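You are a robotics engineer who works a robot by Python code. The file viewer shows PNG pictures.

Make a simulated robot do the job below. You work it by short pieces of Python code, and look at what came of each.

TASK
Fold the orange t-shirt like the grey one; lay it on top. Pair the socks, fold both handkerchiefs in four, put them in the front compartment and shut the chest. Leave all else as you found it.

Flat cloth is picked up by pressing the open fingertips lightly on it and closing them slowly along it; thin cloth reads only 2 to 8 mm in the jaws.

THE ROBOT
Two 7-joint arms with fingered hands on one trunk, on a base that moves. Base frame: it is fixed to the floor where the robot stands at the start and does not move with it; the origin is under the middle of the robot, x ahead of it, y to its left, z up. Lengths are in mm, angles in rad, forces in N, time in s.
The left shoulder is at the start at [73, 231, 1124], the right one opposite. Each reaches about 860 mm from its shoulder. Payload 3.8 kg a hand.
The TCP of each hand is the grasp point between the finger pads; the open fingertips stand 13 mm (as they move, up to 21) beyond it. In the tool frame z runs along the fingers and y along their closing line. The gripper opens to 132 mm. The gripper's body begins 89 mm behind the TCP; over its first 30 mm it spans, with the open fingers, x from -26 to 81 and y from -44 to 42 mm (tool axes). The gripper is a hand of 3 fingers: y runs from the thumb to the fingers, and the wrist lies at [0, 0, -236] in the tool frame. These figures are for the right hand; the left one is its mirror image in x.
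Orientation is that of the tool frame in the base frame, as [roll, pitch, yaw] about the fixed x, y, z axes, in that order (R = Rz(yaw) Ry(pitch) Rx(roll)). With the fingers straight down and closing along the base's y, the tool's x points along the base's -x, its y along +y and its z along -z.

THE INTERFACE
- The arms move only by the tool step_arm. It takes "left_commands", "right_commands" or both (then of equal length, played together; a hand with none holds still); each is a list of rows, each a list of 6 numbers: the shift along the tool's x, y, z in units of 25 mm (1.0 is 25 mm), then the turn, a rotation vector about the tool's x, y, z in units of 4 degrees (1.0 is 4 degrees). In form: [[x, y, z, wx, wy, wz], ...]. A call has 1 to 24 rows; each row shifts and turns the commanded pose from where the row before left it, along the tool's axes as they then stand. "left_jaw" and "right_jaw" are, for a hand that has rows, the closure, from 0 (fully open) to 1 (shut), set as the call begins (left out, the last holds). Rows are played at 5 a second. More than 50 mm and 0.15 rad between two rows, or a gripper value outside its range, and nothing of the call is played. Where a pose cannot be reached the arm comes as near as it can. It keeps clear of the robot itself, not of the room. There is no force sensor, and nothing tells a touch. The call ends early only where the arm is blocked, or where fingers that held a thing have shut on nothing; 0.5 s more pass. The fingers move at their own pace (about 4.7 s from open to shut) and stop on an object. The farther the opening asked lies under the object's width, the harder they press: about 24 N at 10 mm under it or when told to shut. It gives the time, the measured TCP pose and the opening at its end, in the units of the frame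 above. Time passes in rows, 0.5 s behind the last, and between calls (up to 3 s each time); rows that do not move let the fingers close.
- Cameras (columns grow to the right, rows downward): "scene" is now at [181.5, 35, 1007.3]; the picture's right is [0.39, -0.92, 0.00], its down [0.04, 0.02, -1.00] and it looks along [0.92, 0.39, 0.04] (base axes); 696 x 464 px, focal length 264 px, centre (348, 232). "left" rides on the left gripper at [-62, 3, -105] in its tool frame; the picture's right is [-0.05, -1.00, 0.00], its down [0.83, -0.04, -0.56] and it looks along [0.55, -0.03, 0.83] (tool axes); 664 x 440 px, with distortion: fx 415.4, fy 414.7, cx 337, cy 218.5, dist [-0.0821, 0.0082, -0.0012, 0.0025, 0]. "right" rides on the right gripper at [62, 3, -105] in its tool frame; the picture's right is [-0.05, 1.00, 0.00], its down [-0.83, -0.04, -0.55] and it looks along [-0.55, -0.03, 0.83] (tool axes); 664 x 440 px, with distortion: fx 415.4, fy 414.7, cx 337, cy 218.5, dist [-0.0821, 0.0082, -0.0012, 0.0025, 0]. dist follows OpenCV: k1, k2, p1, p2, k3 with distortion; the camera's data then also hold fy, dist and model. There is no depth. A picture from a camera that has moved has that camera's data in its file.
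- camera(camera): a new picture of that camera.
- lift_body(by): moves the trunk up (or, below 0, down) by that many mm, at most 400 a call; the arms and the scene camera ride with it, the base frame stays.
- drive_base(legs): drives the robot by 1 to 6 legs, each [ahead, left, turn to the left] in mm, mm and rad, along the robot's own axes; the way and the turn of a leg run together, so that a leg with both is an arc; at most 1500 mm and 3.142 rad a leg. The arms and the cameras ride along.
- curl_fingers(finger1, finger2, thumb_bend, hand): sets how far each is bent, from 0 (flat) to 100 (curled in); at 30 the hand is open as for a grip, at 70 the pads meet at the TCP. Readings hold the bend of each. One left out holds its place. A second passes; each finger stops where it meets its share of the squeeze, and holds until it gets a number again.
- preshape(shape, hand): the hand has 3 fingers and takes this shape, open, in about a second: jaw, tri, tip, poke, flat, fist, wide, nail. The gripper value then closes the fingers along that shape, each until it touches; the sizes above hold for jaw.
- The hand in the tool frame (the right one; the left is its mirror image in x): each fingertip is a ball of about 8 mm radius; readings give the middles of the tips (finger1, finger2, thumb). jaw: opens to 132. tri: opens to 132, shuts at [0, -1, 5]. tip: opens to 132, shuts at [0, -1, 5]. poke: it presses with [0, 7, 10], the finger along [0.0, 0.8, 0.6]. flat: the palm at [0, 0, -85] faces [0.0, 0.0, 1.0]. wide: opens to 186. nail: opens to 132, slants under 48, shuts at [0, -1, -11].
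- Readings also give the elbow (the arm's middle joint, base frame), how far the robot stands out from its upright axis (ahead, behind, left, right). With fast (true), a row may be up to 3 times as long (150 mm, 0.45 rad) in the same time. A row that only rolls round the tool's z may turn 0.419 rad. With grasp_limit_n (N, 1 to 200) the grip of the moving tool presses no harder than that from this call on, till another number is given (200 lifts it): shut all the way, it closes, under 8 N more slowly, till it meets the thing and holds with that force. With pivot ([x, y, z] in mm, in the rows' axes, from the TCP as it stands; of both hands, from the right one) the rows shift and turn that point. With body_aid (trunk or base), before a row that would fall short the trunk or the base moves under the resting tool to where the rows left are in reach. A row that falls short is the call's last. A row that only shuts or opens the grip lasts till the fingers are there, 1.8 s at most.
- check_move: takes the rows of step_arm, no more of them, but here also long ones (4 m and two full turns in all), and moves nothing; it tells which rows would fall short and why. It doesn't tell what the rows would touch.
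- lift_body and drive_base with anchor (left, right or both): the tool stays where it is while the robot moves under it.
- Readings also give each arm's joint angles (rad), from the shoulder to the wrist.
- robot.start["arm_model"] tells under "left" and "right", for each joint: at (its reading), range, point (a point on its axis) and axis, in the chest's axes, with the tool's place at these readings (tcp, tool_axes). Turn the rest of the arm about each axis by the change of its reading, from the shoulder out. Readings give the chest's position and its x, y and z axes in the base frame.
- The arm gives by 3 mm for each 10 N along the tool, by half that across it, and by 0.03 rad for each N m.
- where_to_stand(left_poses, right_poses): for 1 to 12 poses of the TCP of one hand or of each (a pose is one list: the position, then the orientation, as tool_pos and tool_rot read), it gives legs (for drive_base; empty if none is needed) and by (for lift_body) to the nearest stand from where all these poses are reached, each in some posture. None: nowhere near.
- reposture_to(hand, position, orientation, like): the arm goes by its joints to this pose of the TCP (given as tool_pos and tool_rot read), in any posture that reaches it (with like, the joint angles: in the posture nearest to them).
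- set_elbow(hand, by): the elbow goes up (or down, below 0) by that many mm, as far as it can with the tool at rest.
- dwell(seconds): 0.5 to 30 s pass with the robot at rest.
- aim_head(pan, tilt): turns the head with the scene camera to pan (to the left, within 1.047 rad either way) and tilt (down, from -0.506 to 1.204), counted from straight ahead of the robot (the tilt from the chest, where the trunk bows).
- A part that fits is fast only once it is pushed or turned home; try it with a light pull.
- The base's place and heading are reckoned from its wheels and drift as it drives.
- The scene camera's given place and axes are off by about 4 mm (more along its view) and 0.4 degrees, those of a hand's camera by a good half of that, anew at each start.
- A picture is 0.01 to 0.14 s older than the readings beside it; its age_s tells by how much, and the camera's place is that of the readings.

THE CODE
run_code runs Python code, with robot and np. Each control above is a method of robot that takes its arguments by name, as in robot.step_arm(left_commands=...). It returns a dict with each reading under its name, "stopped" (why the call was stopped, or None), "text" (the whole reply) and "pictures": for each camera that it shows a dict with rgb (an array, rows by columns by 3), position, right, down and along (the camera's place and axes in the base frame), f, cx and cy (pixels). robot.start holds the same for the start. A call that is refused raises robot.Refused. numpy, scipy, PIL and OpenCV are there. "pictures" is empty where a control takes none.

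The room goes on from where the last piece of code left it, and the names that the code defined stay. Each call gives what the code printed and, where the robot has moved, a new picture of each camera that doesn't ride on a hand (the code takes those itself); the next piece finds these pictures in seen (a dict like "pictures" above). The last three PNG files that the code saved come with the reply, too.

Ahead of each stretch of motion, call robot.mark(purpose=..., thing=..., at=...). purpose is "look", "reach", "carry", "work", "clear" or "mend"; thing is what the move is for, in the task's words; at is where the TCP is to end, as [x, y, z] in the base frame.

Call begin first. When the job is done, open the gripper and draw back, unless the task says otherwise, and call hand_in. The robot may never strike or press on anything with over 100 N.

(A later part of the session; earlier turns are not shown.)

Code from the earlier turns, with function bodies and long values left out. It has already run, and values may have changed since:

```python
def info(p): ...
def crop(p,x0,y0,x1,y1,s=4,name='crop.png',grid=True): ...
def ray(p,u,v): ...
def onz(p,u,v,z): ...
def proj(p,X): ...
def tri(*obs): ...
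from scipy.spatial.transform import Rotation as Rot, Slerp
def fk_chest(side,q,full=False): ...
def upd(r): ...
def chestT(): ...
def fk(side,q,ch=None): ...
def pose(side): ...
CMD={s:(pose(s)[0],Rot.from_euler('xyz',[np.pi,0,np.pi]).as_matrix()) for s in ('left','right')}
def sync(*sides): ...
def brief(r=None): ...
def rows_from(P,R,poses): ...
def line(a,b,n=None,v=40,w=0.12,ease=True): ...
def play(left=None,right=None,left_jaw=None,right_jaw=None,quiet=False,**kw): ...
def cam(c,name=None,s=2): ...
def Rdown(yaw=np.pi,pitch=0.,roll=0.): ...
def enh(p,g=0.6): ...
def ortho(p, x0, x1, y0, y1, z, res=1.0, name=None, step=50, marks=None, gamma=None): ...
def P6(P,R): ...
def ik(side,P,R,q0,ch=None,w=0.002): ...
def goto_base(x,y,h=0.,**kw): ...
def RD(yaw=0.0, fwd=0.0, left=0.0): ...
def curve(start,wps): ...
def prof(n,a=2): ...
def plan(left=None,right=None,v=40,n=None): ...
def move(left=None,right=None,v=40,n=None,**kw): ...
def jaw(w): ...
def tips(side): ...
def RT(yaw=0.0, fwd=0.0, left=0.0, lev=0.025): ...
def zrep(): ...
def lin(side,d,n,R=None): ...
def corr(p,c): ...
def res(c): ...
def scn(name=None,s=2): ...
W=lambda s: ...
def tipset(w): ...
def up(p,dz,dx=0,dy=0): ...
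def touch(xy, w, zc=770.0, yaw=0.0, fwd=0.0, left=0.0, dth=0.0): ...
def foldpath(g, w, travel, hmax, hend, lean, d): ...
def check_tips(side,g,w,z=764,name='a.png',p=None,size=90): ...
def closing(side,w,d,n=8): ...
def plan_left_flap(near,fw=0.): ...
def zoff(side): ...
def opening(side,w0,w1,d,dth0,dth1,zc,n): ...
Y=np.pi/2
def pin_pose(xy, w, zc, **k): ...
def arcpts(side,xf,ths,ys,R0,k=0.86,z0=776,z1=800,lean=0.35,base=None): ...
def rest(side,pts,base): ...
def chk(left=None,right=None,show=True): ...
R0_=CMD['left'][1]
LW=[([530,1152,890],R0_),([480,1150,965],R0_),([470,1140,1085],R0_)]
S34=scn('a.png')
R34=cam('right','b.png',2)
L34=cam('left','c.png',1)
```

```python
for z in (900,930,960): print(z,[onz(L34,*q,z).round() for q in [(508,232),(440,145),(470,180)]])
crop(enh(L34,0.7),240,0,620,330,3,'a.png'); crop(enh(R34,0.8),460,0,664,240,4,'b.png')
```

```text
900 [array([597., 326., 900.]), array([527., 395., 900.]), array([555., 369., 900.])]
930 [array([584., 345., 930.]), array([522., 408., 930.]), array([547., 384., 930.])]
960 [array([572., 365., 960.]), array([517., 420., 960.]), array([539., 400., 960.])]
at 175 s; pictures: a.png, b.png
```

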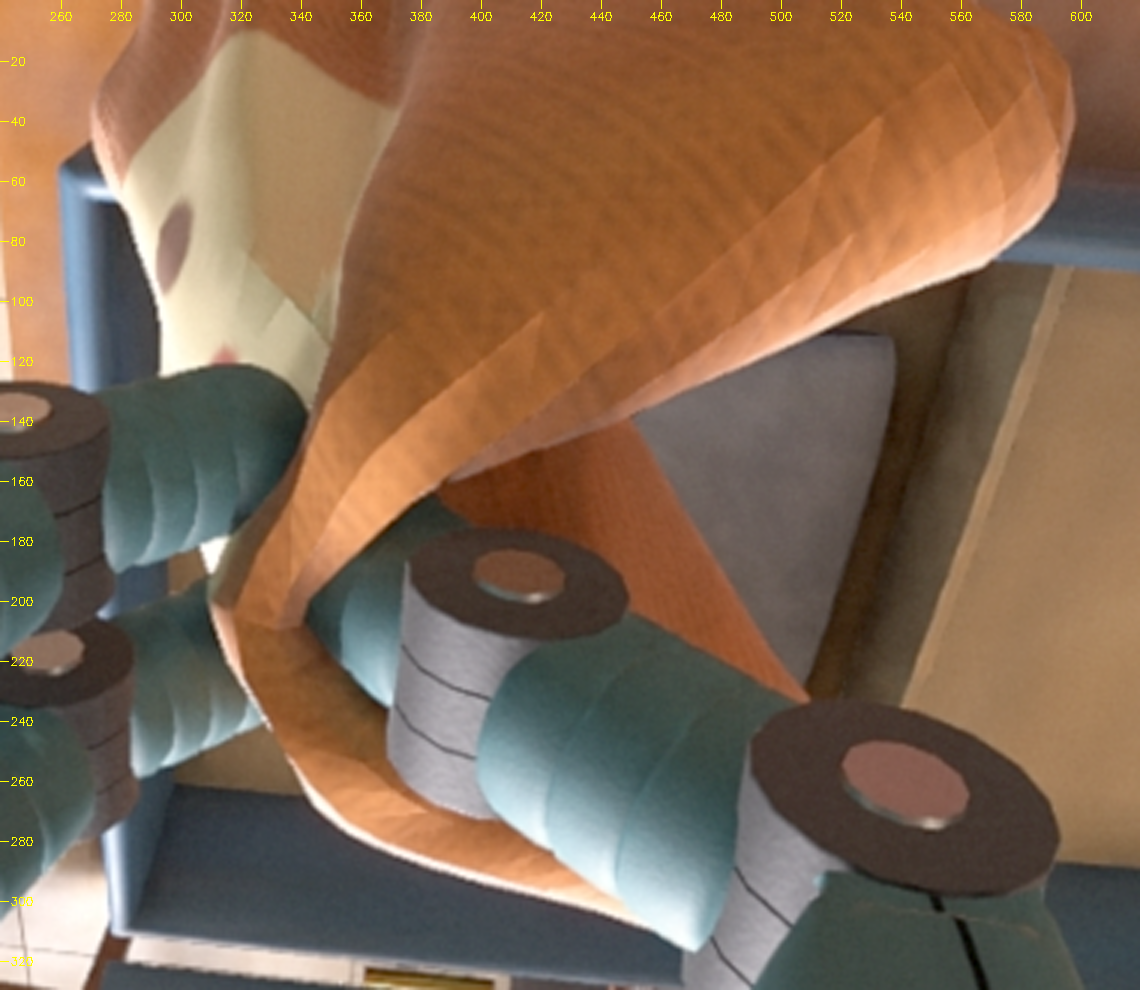

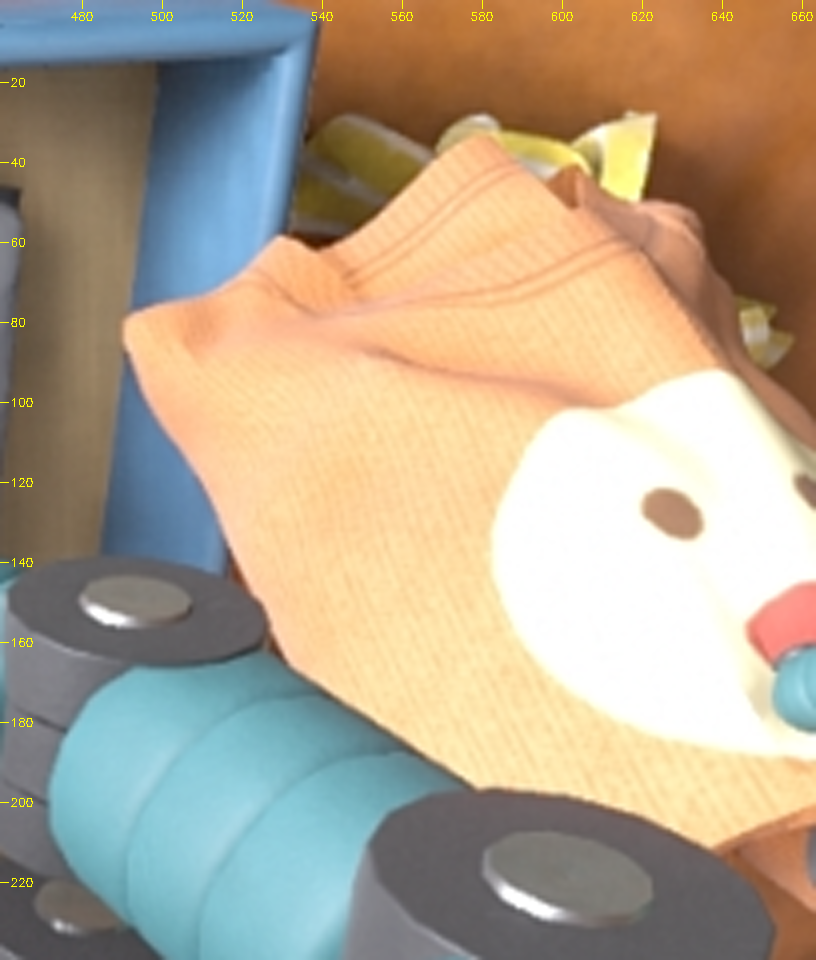

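```python
def lean(R,fwd=0.,left=0.): return Rot.from_rotvec([left,-fwd,0]).as_matrix()@R
RB=pin_pose((0,0),0,0,yaw=Y)[1]
yb=297
LW1=[([445,370,1082],lean(RB,-0.08)),([425,yb,1075],lean(RB,-0.15))]
LW2=[([424,yb,1010],lean(RB,-0.15)),([432,yb,965],lean(RB,-0.15)),([475,yb,928],lean(RB,-0.15)),([535,yb,878],lean(RB,-0.1)),([582,yb,835],lean(RB,-0.04)),([603,yb,808],RB)]
RW=[([372,120,1225],RT(0,0.1)),([365,60,1230],RT(0,0.12))]
ok=chk(left=LW1+LW2,right=RW+[RW[-1]]*6)
if ok:
    move(right=RW,v=40,quiet=True); move(left=LW1,v=22)
    S35=scn('a.png',1); R35=cam('right','b.png',2); L35=cam('left','c.png',1)
```

```text
right hand would fall short: row 1, 2, 3, 4, 5, 6, 7, 8 (row 1: joint 1, 6 at its end (1 is at the shoulder); short by 19.0 mm and 0.017 rad; another posture of the arm reaches the last pose; with body_aid the robot looks for a place from which the rows are in reach)
at 175 s; pictures: scene
```

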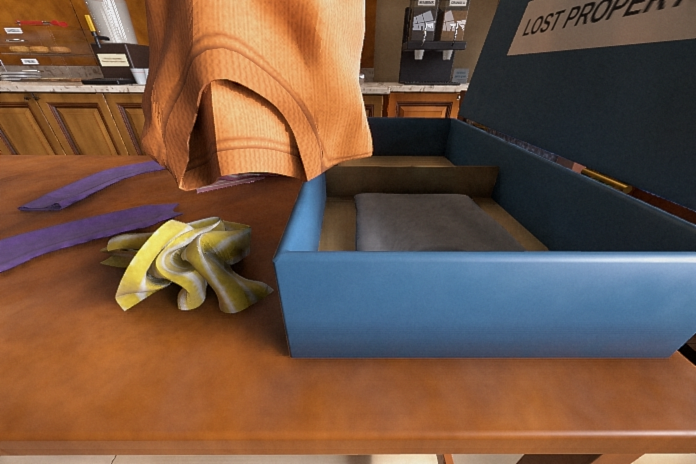

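```python
for P,R in (([420,60,1240],RT(0,0.5)),([400,50,1235],RT(0,0.35,-0.2)),([380,30,1230],RT(0,0.2,-0.4))):
    print(P); chk(right=[(P,R)])
```

```text
[420, 60, 1240]
every row is in reach
[400, 50, 1235]
right hand would fall short: row 1 (row 1: joint 1, 6 at its end (1 is at the shoulder); short by 94.0 mm and 0.227 rad; another posture of the arm reaches the last pose; with body_aid the robot looks for a place from which the rows are in reach)
[380, 30, 1230]
right hand would fall short: row 1 (row 1: joint 1, 6 at its end (1 is at the shoulder); short by 134.0 mm and 0.332 rad; another posture of the arm reaches the last pose; with body_aid the robot looks for a place from which the rows are in reach)
at 175 s; pictures: scene
```

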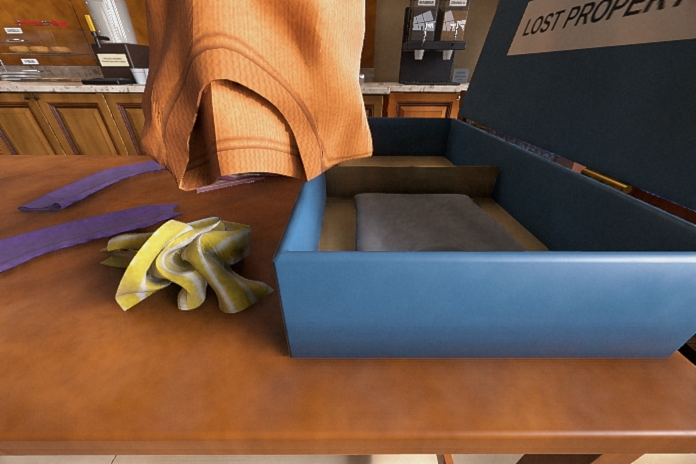

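```python
RW=[([405,150,1235],RT(0,0.3)),([420,70,1240],RT(0,0.5))]
LWa=[([465,420,1084],lean(RB,-0.03))]+LW1
if chk(left=LWa+LW2,right=RW+[RW[-1]]*7):
    move(left=LWa,right=RW,v=22)
    S35=scn('a.png',1); R35=cam('right','b.png',1); L35=cam('left','c.png',1)
```

```text
every row is in reach
t 177.9 stop None base [63.9, 396.5, 0.007] chest [96.0, 392.5, 1094.9] bow 24.6 travel [-395.0, 87.0] head [0.002, 0.55]
  left [ 425.1  296.  1075.3] [2.89, 0.0, -1.569] w 0.0 q [2.66, 0.517, -1.648, 1.395, -0.62, 1.546, 1.319] elb [392.3, 581.2, 1309.8] err [ 0.1 -1.   0.3] 0.005
  right [ 420.2   69.7 1239.9] [3.114, 0.497, -3.142] w 33.9 q [2.642, 1.799, -1.093, 2.004, 2.04, -1.983, -0.654] elb [211.0, -129.1, 1240.0] err [ 0.2 -0.3 -0.1] 0.004
at 178 s; pictures: scene, a.png, b.png, c.png
```

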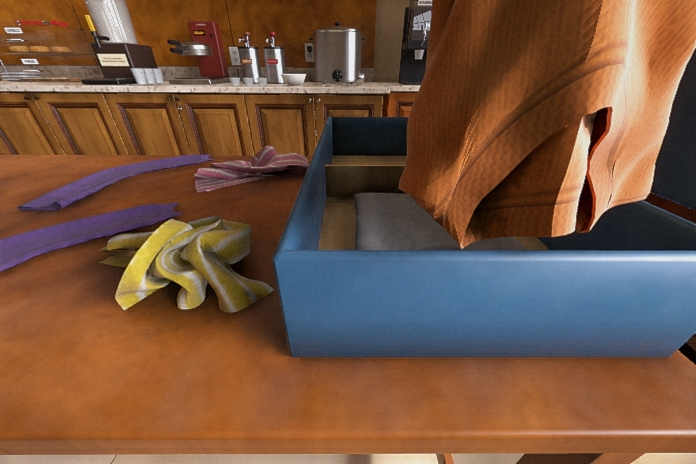

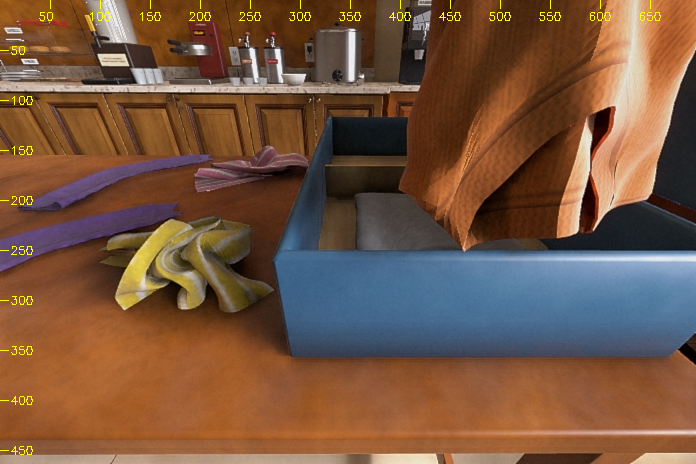

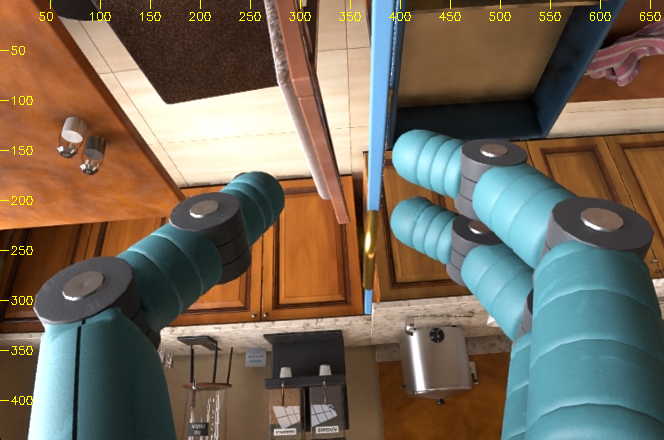

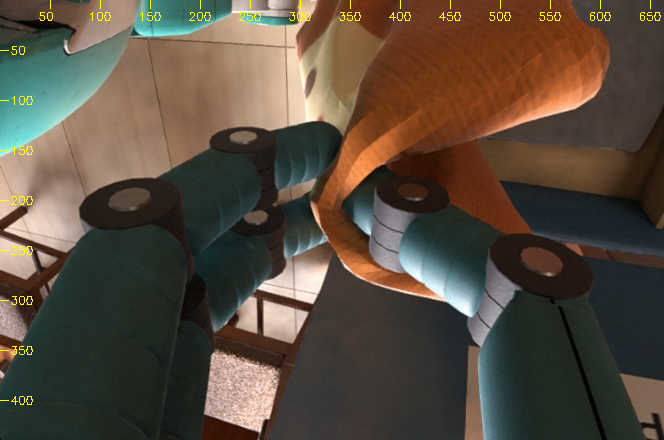

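```python
print([onz(L35,470,142,z).round() for z in (890,905,920)],onz(S35,465,250,872),onz(S35,400,190,885),onz(S35,652,200,885))
LW=[([413,yb,1055],lean(RB,-0.15)),([415,yb,1010],lean(RB,-0.15)),([428,yb,968],lean(RB,-0.15))]
if chk(left=LW): move(left=LW,v=12)
S36=scn(); L36=cam('left','c.png',2)
```

```text
[array([477., 247., 890.]), array([476., 252., 905.]), array([474., 258., 920.])] [363.38 340.31 872.  ] [403.18 366.08 885.  ] [394.35 233.   885.  ]
every row is in reach
t 181.6 stop None base [63.9, 396.5, 0.007] chest [95.7, 392.3, 1095.9] bow 24.4 travel [-395.0, 87.0] head [0.002, 0.55]
  left [428.2 297.1 967.8] [2.881, 0.0, -1.569] w 0.0 q [2.527, 0.482, -1.742, 1.538, -0.724, 1.314, 1.335] elb [417.1, 577.9, 1270.7] err [ 0.2  0.1 -0.2] 0.005
  right [ 420.3   69.5 1239.9] [3.114, 0.497, -3.142] w 33.9 q [2.639, 1.803, -1.094, 2.005, 2.04, -1.979, -0.654] elb [210.2, -130.0, 1240.9] err [ 0.3 -0.5 -0.1] 0.004
at 182 s; pictures: scene, c.png
```

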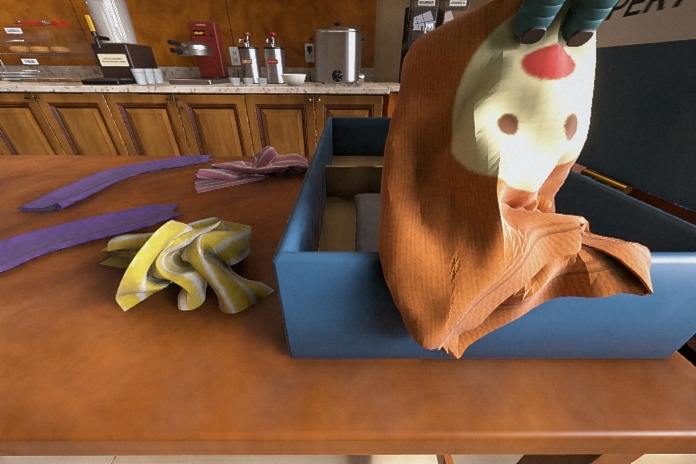

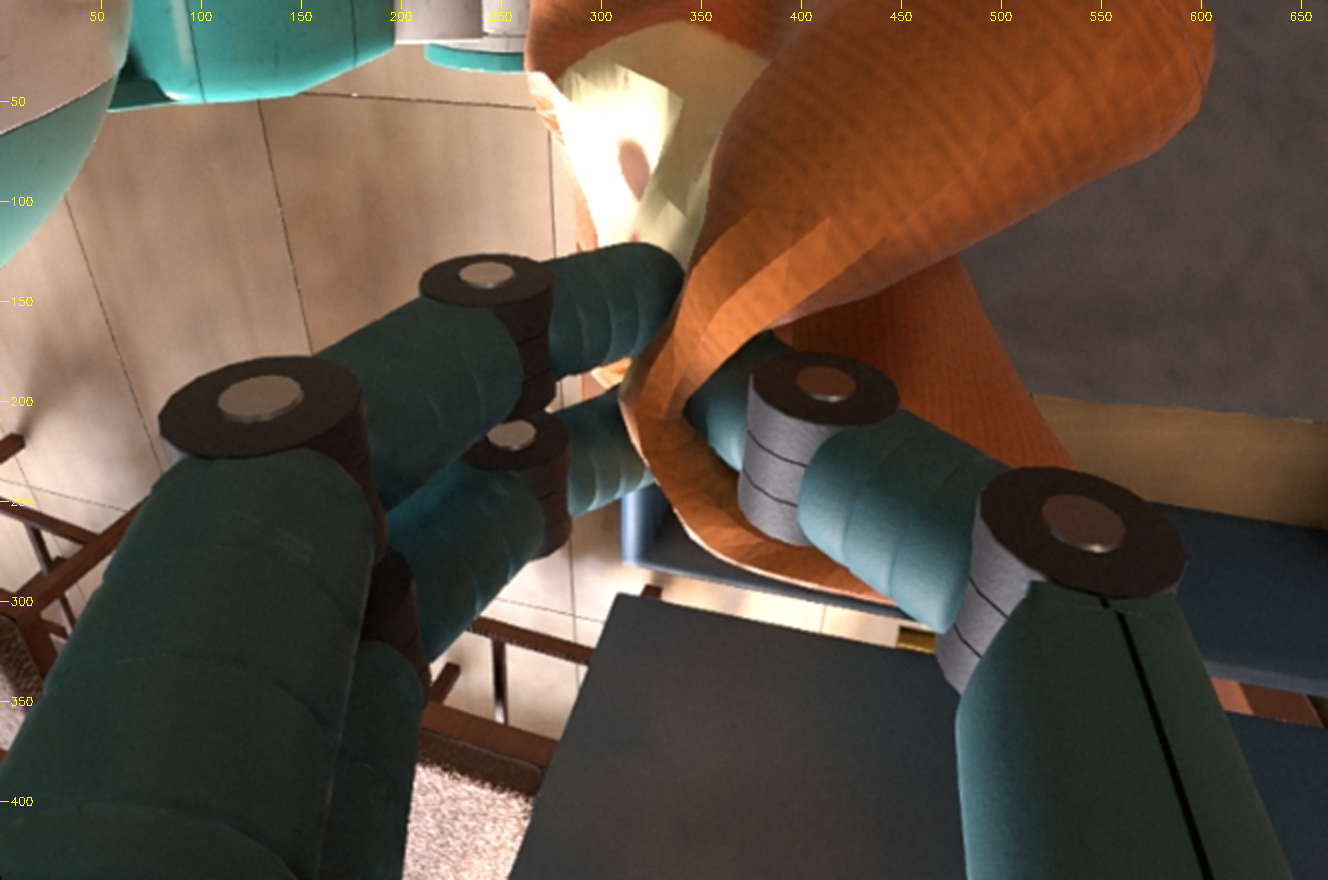

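```python
LW=[([478,yb,935],lean(RB,-0.15)),([535,yb,890],lean(RB,-0.1)),([572,yb,855],lean(RB,-0.04))]
if chk(left=LW): move(left=LW,v=13)
S37=scn(); L37=cam('left','c.png',2)
```

```text
every row is in reach
t 186.0 stop None base [63.9, 396.5, 0.007] chest [95.6, 392.3, 1095.9] bow 24.4 travel [-395.0, 87.0] head [0.002, 0.55]
  left [572.5 296.5 854.9] [2.997, -0.002, -1.571] w 0.0 q [2.265, 0.278, -1.854, 1.009, -0.915, 1.318, 1.026] elb [444.9, 535.1, 1170.0] err [ 0.5 -0.5 -0.1] 0.002
  right [ 420.2   69.5 1239.9] [3.114, 0.497, -3.142] w 33.9 q [2.639, 1.801, -1.094, 2.005, 2.04, -1.979, -0.654] elb [210.2, -130.0, 1240.9] err [ 0.2 -0.5 -0.1] 0.004
at 186 s; pictures: scene, c.png
```

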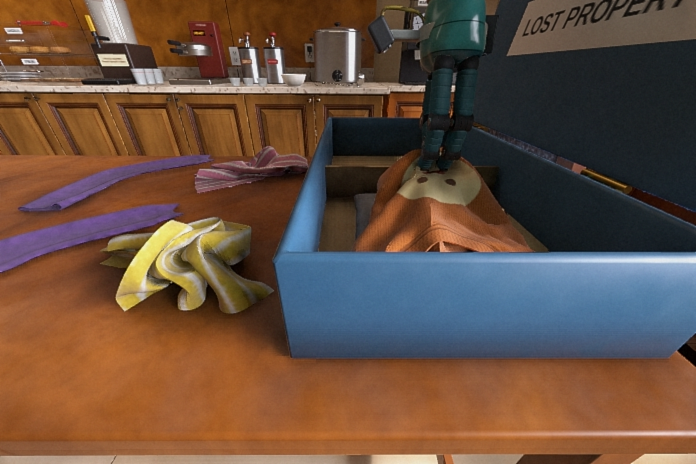

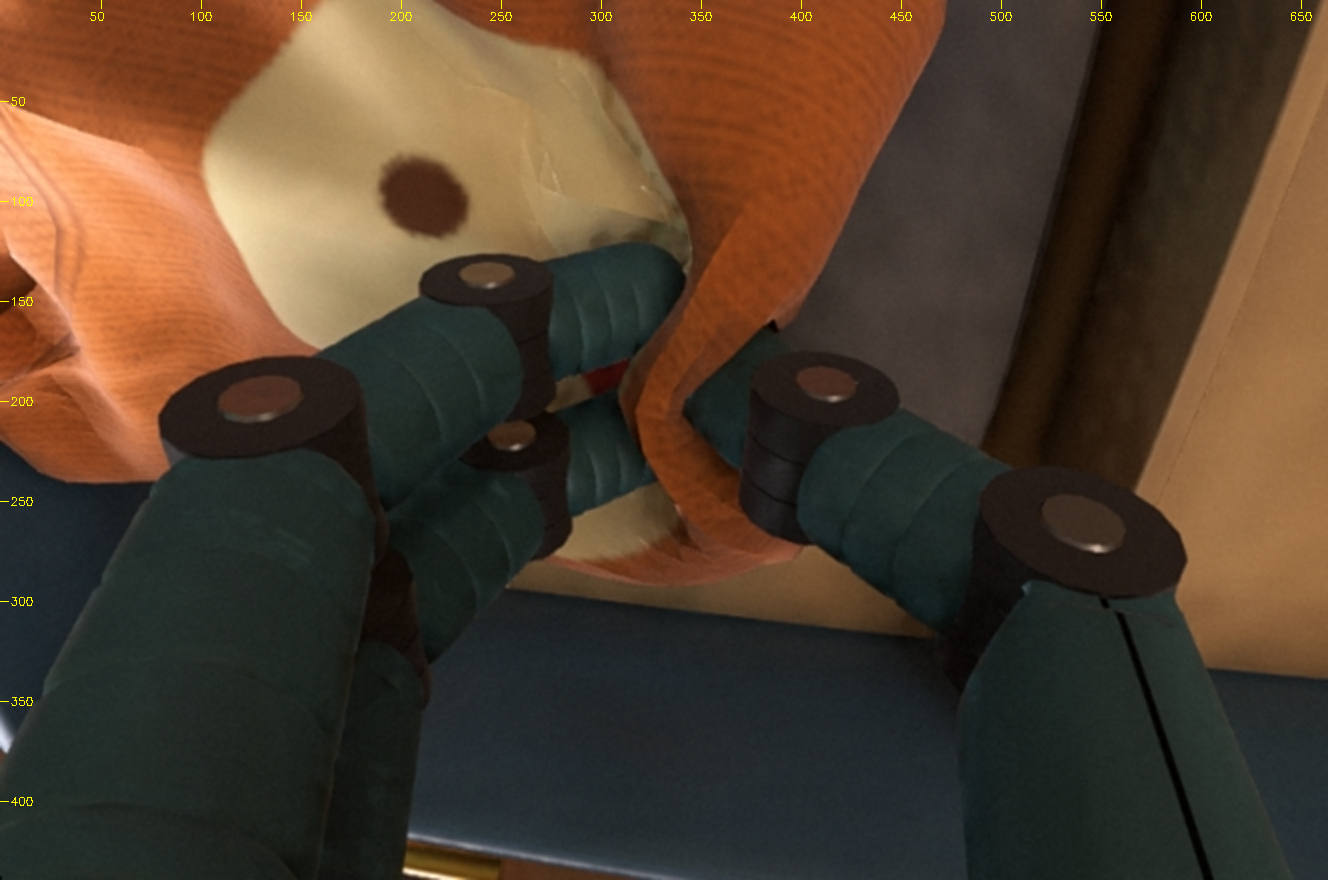

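```python
LW=[([596,299,828],RB),([605,300,806],RB)]
if chk(left=LW):
    move(left=LW,v=10,quiet=True); zrep()
    robot.mark(purpose="clear", thing="orange t-shirt", at=[520,420,980])
    play(left=closing('left',24,(1,0),6),left_jaw=jaw(26),quiet=True); zrep()
    L38=cam('left','c.png',1)
    LW=[up(CMD['left'],25,4),([610,320,900],RB),([530,420,980],RB)]
    RW=[([405,160,1230],RT(0,0.25)),([390,225,1200],RT(0,0.0))]
    if chk(left=LW,right=RW+RW[-1:]):
        move(left=LW,v=26,quiet=True); move(right=RW,v=40)
    S38=scn(); L39=cam('left','a.png',2); R39=cam('right','b.png',2)
```

```text
every row is in reach
    left cmd z 806.0 meas [604.8 299.  808.4] err [-0.2 -1.   2.4] tips z [803.83 804.24 803.98] w 0.0 bend [71.0, 71.0, 70.0]
    right cmd z 1240.0 meas [ 419.8   69.5 1239.9] err [-0.2 -0.5 -0.1] tips z [1229.89 1241.22 1235.81] w 33.9 bend [60.0, 60.0, 60.0]
    left cmd z 806.0 meas [615.9 299.9 806.6] err [-1.1 -0.1  0.6] tips z [803.07 803.66 800.61] w 27.2 bend [60.0, 60.0, 62.0]
    right cmd z 1240.0 meas [ 419.3   69.6 1240.1] err [-0.7 -0.4  0.1] tips z [1230.09 1241.42 1236.01] w 33.9 bend [60.0, 60.0, 60.0]
every row is in reach
t 197.7 stop None base [63.9, 396.5, 0.007] chest [96.1, 392.5, 1094.7] bow 24.5 travel [-395.0, 87.0] head [0.002, 0.55]
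  left [530.  419.7 980.2] [3.033, 0.002, -1.571] w 26.9 q [2.534, 0.775, -1.871, 1.592, -0.873, 1.335, 1.107] elb [410.0, 672.1, 1282.7] err [ 0.  -0.3  0.2] 0.003
  right [ 390.   224.4 1200.1] [3.119, 0.0, 3.14] w 33.9 q [2.651, 1.332, -1.248, 1.894, 2.405, -1.943, -0.206] elb [314.9, -37.1, 1302.0] err [ 0.  -0.6  0.1] 0.003
at 198 s; pictures: scene, c.png, a.png, b.png
```

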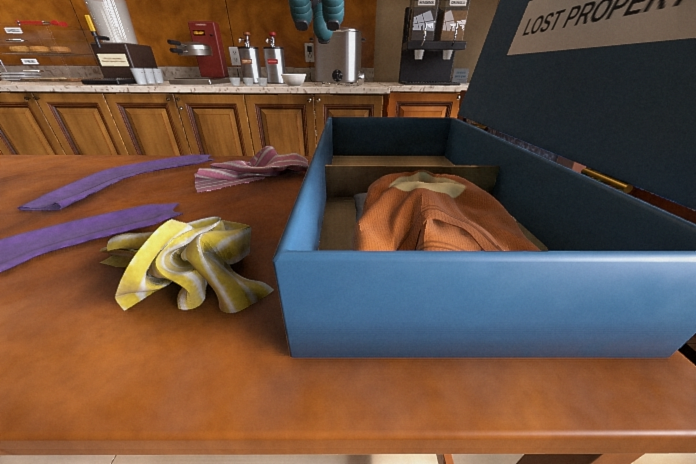

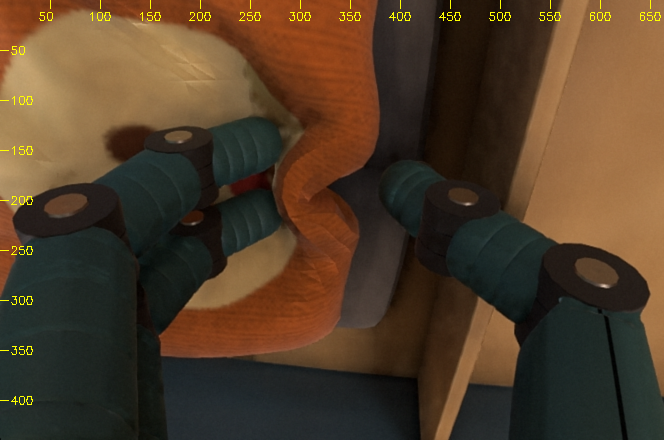

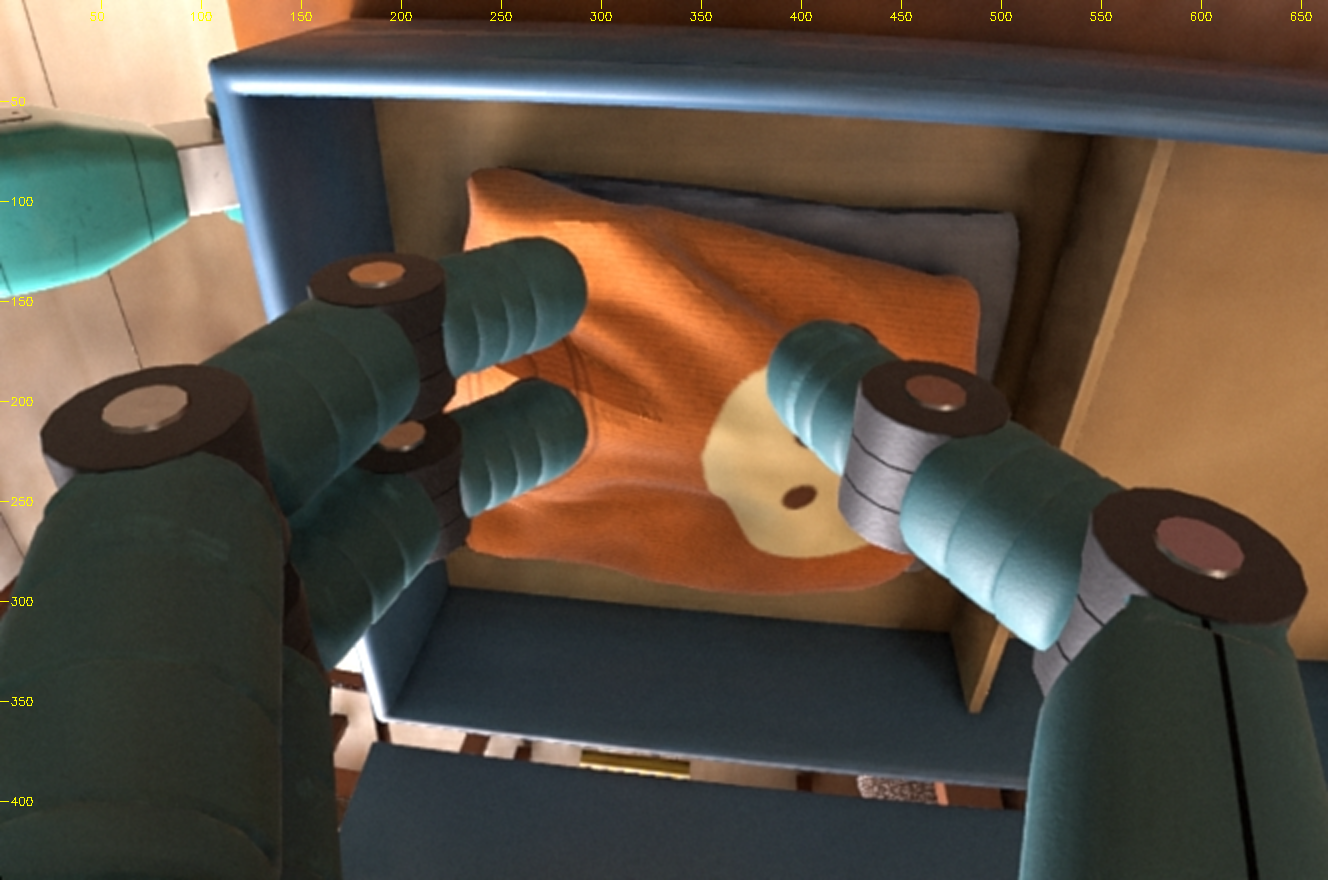

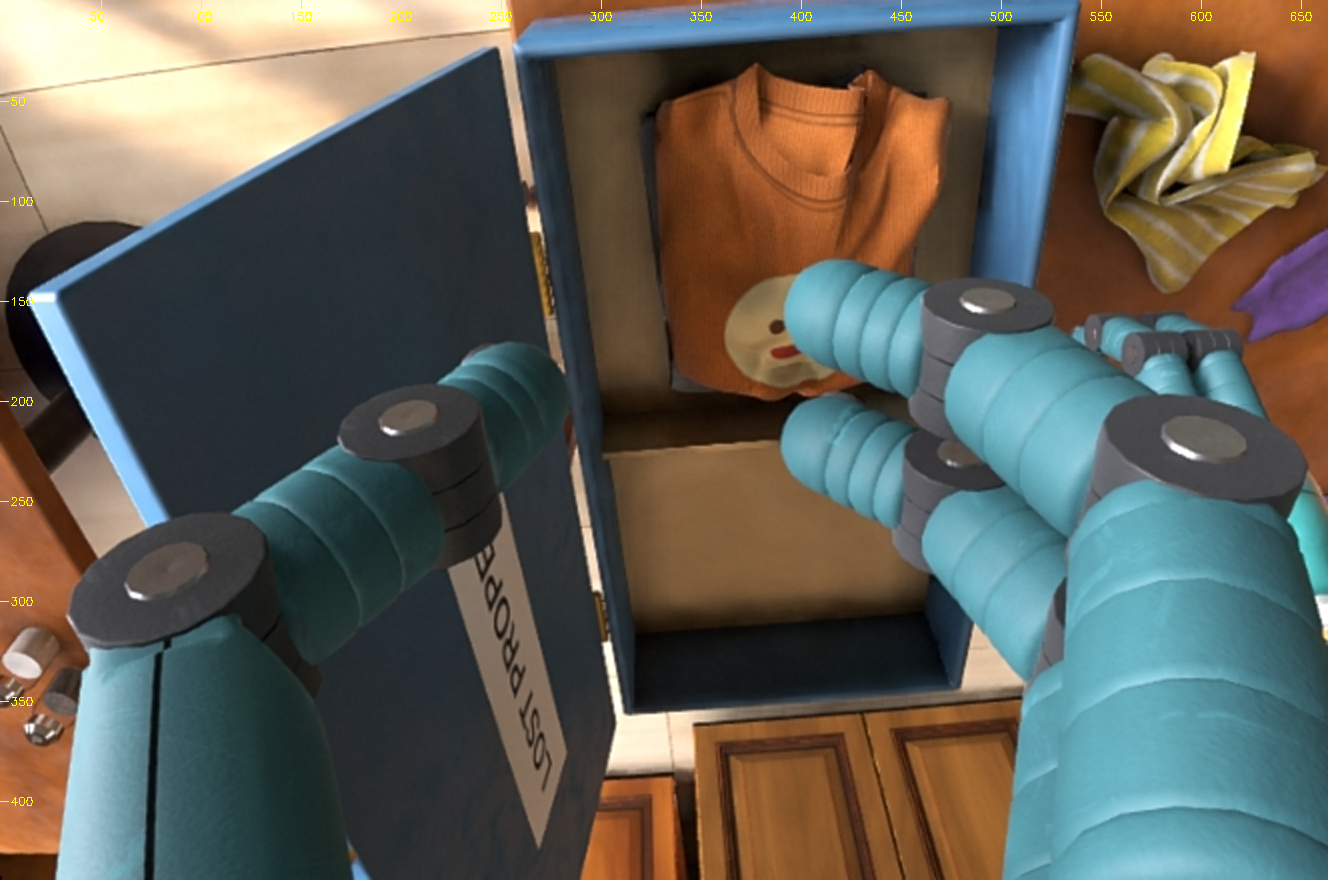

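```python
print('eye R',tri((R39,388,163),(L39,399,248)),tri((S38,437,185),(L39,399,248)))
print('left shoulder',tri((R39,474,49),(L39,236,86)),'neck',tri((R39,413,104),(L39,293,215)))
print('spine L',tri((S38,369,186),(L39,488,143)),'spine mid',tri((S38,420,170),(R39,390,199)))
ortho(R39,360,700,140,460,808,0.4,'a.png',step=20,gamma=0.75); ortho(L39,360,700,140,460,808,0.4,'b.png',step=20,gamma=0.75); crop(enh(S38,0.7),320,140,560,270,5,'c.png')
```

```text
eye R (array([567.42, 288.46, 826.27]), [1.4, 1.4]) (array([568.72, 288.79, 825.37]), [1.5, 1.5])
left shoulder (array([437.54, 393.63, 794.32]), [0.5, 0.5]) neck (array([487.41, 315.31, 836.43]), [0.7, 0.7])
spine L (array([621.71, 369.47, 800.9 ]), [0.1, 0.1]) spine mid (array([623.51, 295.91, 823.51]), [3.4, 3.4])
at 198 s; pictures: a.png, b.png, c.png
```

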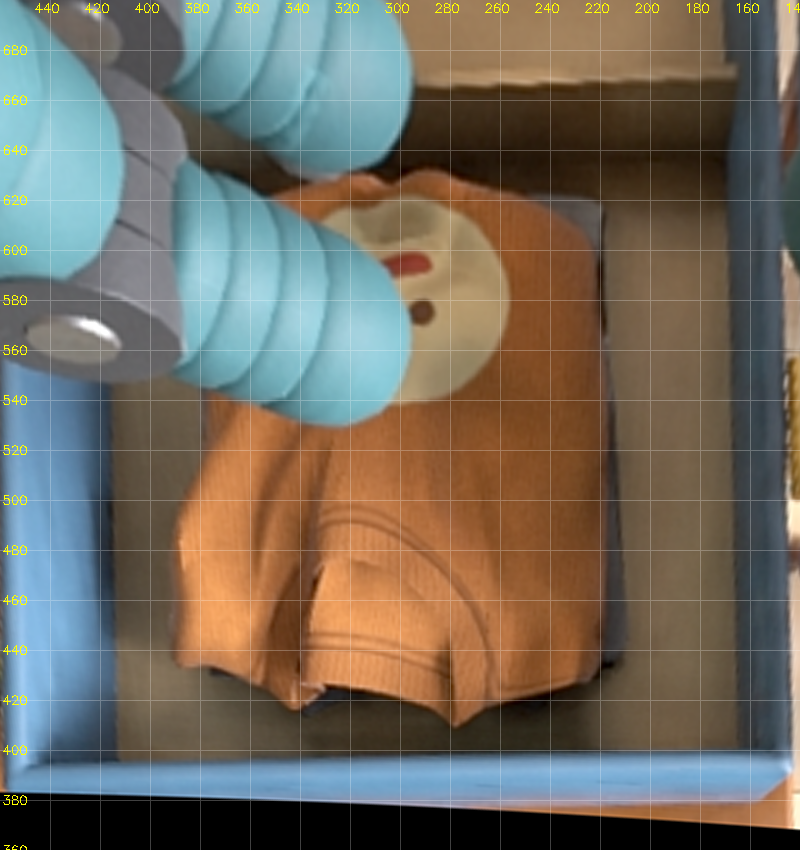

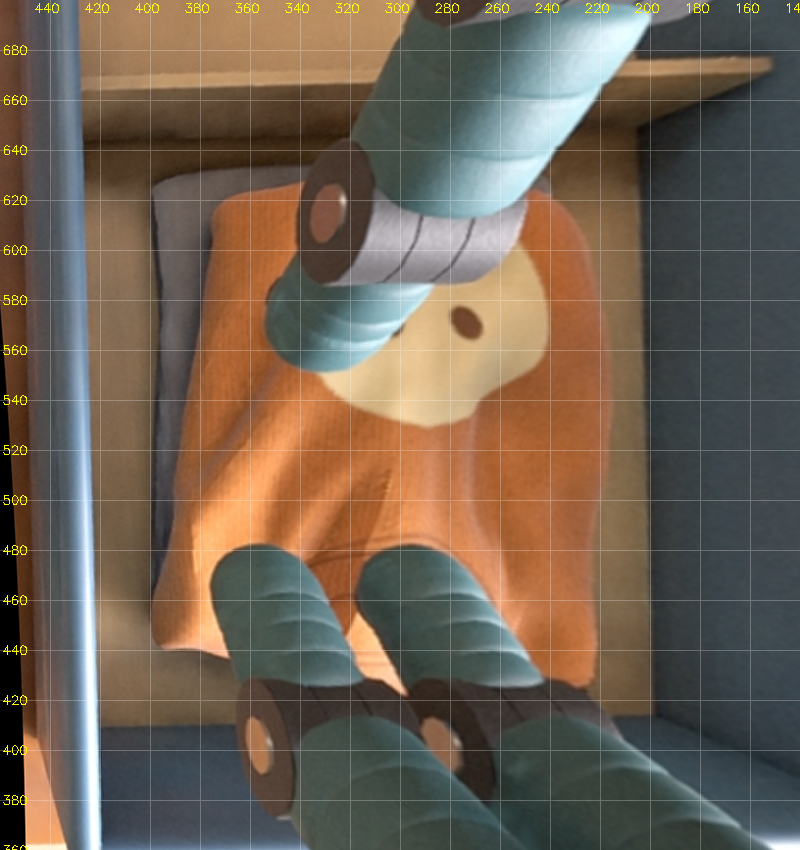

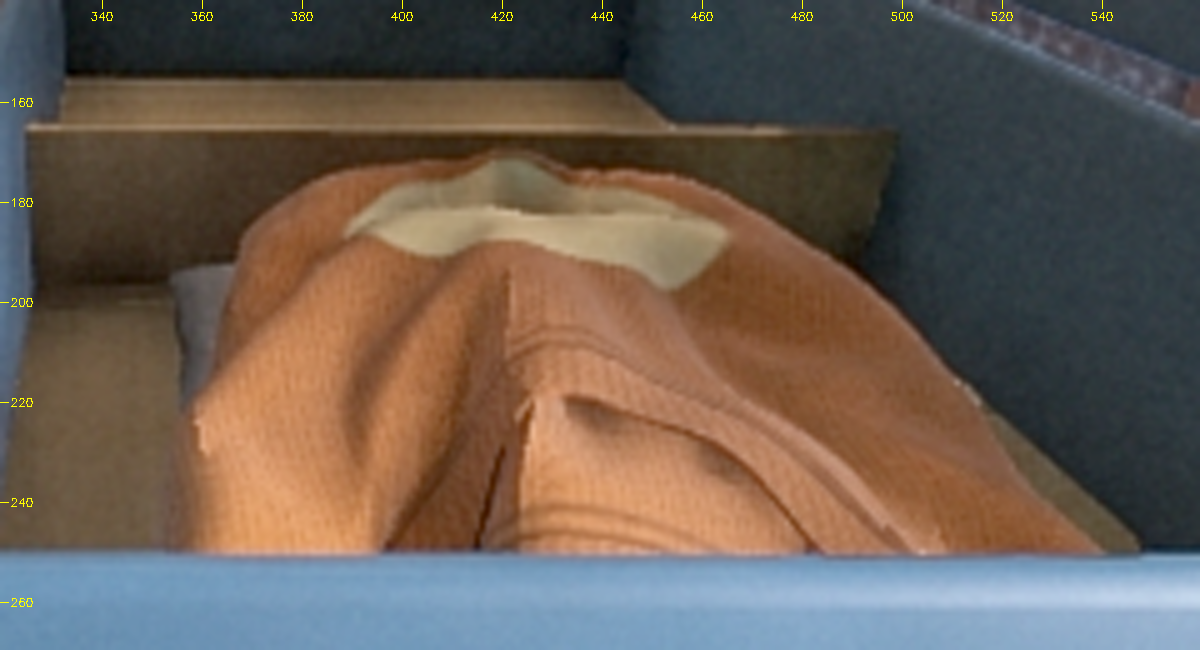

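```python
p1=touch((582,298),50,808-zoff('left')); p2=touch((478,305),50,809-zoff('left'))
robot.mark(purpose="work", thing="orange t-shirt", at=p1[0].tolist())
LW=[up(p1,110,-20,40),up(p1,45),p1]
if chk(left=LW+[up(p1,45),up(p2,45),p2]):
    move(left=LW[:2],v=40,left_jaw=jaw(50),quiet=True); move(left=[p1],v=12,quiet=True); zrep()
    play(left=[CMD['left']]*5,left_jaw=jaw(74),quiet=True); zrep()
    move(left=[up(p1,42),up(p2,45)],v=20,quiet=True)
    S40=scn(); crop(enh(S40,0.7),320,140,560,270,5,'c.png'); R40=cam('right','b.png',2)
```

```text
every row is in reach
    left cmd z 812.4 meas [582.4 297.6 813.4] err [ 0.4 -0.3  1. ] tips z [809.1  809.3  807.82] w 50.2 bend [55.0, 55.0, 55.0]
    right cmd z 1200.0 meas [ 389.7  224.2 1200.2] err [-0.3 -0.8  0.2] tips z [1195.02 1195.47 1195.73] w 33.9 bend [60.0, 60.0, 60.0]
    left cmd z 812.4 meas [582.4 297.5 813.1] err [ 0.4 -0.4  0.7] tips z [808.49 808.23 809.19] w 42.2 bend [57.0, 57.0, 58.0]
    right cmd z 1200.0 meas [ 389.8  224.2 1200.2] err [-0.2 -0.8  0.2] tips z [1195.02 1195.47 1195.73] w 33.9 bend [60.0, 60.0, 60.0]
at 208 s; pictures: scene, c.png, b.png
```

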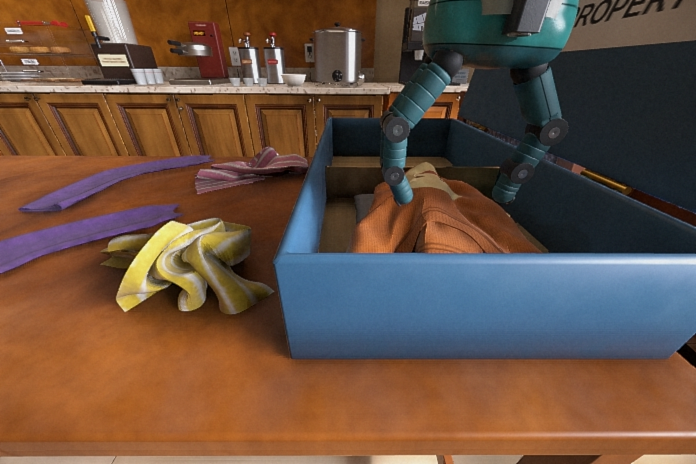

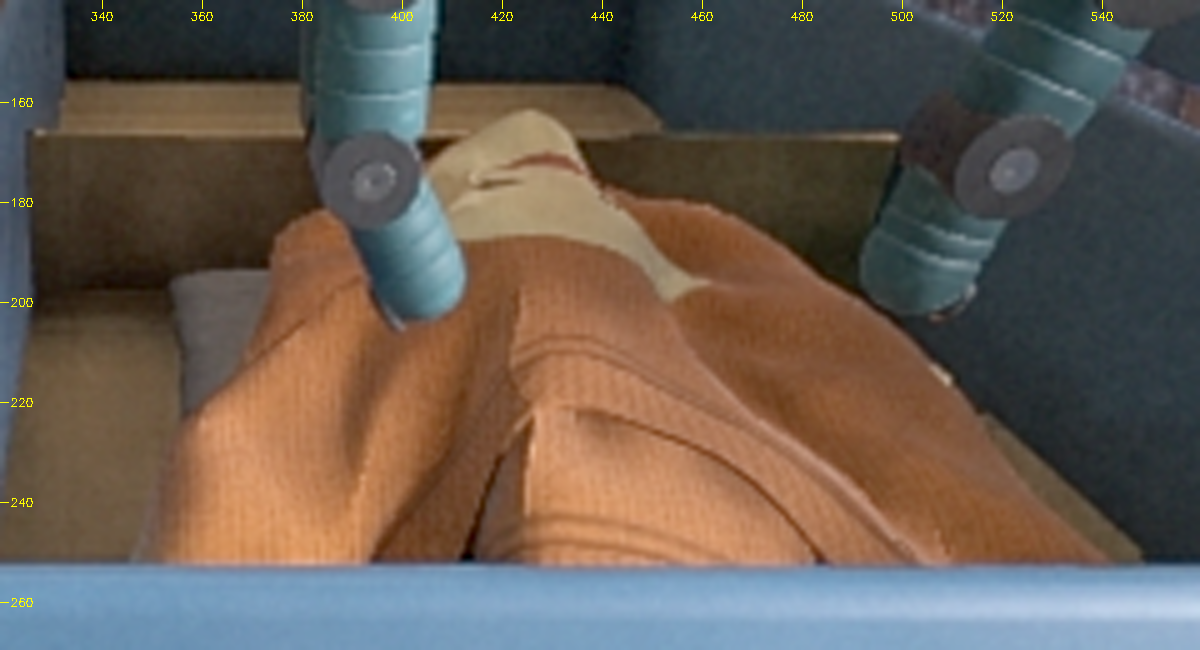

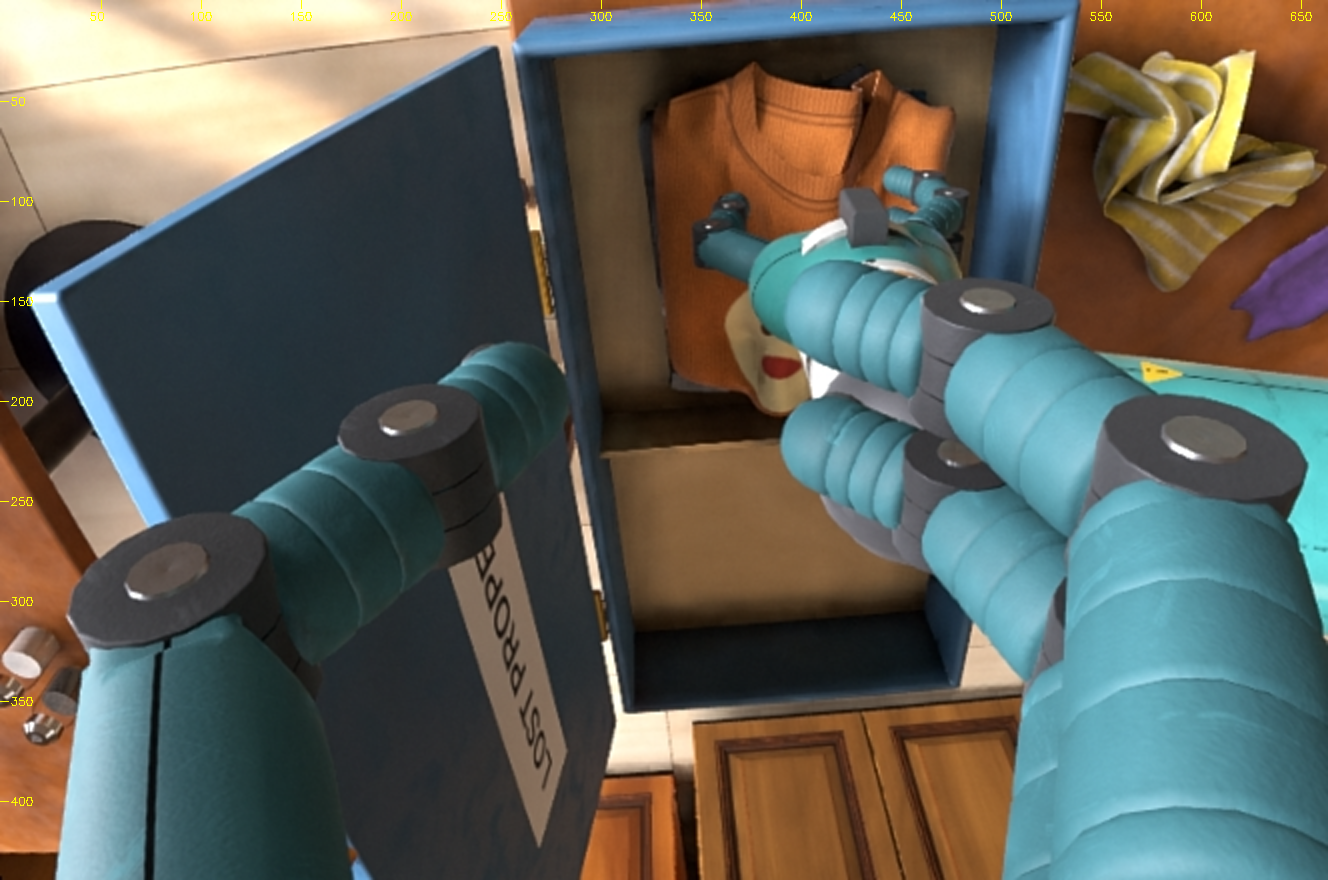

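```python
q1=touch((592,346),4,807.5-zoff('left'))
robot.mark(purpose="mend", thing="orange t-shirt", at=up(q1,0,0,26)[0].tolist())
LW=[up(q1,50,-20,-8)]
if chk(left=LW+[q1,up(q1,-1,0,26)]):
    move(left=LW,n=13,left_jaw=jaw(4),quiet=True); move(left=[q1],v=12,quiet=True); zrep()
    move(left=[up(q1,-1.5,2,27)],v=6,quiet=True); zrep()
    move(left=[up(q1,45,-10,27),([530,380,900],RT())],v=22,quiet=True)
    S40=scn(); crop(enh(S40,0.7),320,140,560,270,5,'c.png'); R40=cam('right','b.png',2); L40=cam('left','a.png',1)
```

```text
every row is in reach
    left cmd z 811.8 meas [591.6 344.9 812.4] err [-0.4 -0.7  0.6] tips z [808.74 809.08 806.98] w 4.2 bend [69.0, 69.0, 68.0]
    right cmd z 1200.0 meas [ 389.8  224.1 1200.2] err [-0.2 -0.9  0.2] tips z [1195.02 1195.47 1195.73] w 33.9 bend [60.0, 60.0, 60.0]
    left cmd z 810.3 meas [593.7 372.7 810.6] err [-0.3  0.1  0.3] tips z [806.94 807.28 805.18] w 4.5 bend [69.0, 69.0, 68.0]
    right cmd z 1200.0 meas [ 389.9  224.1 1200.1] err [-0.1 -0.9  0.1] tips z [1194.92 1195.37 1195.63] w 33.9 bend [60.0, 60.0, 60.0]
at 217 s; pictures: scene, c.png, b.png, a.png
```

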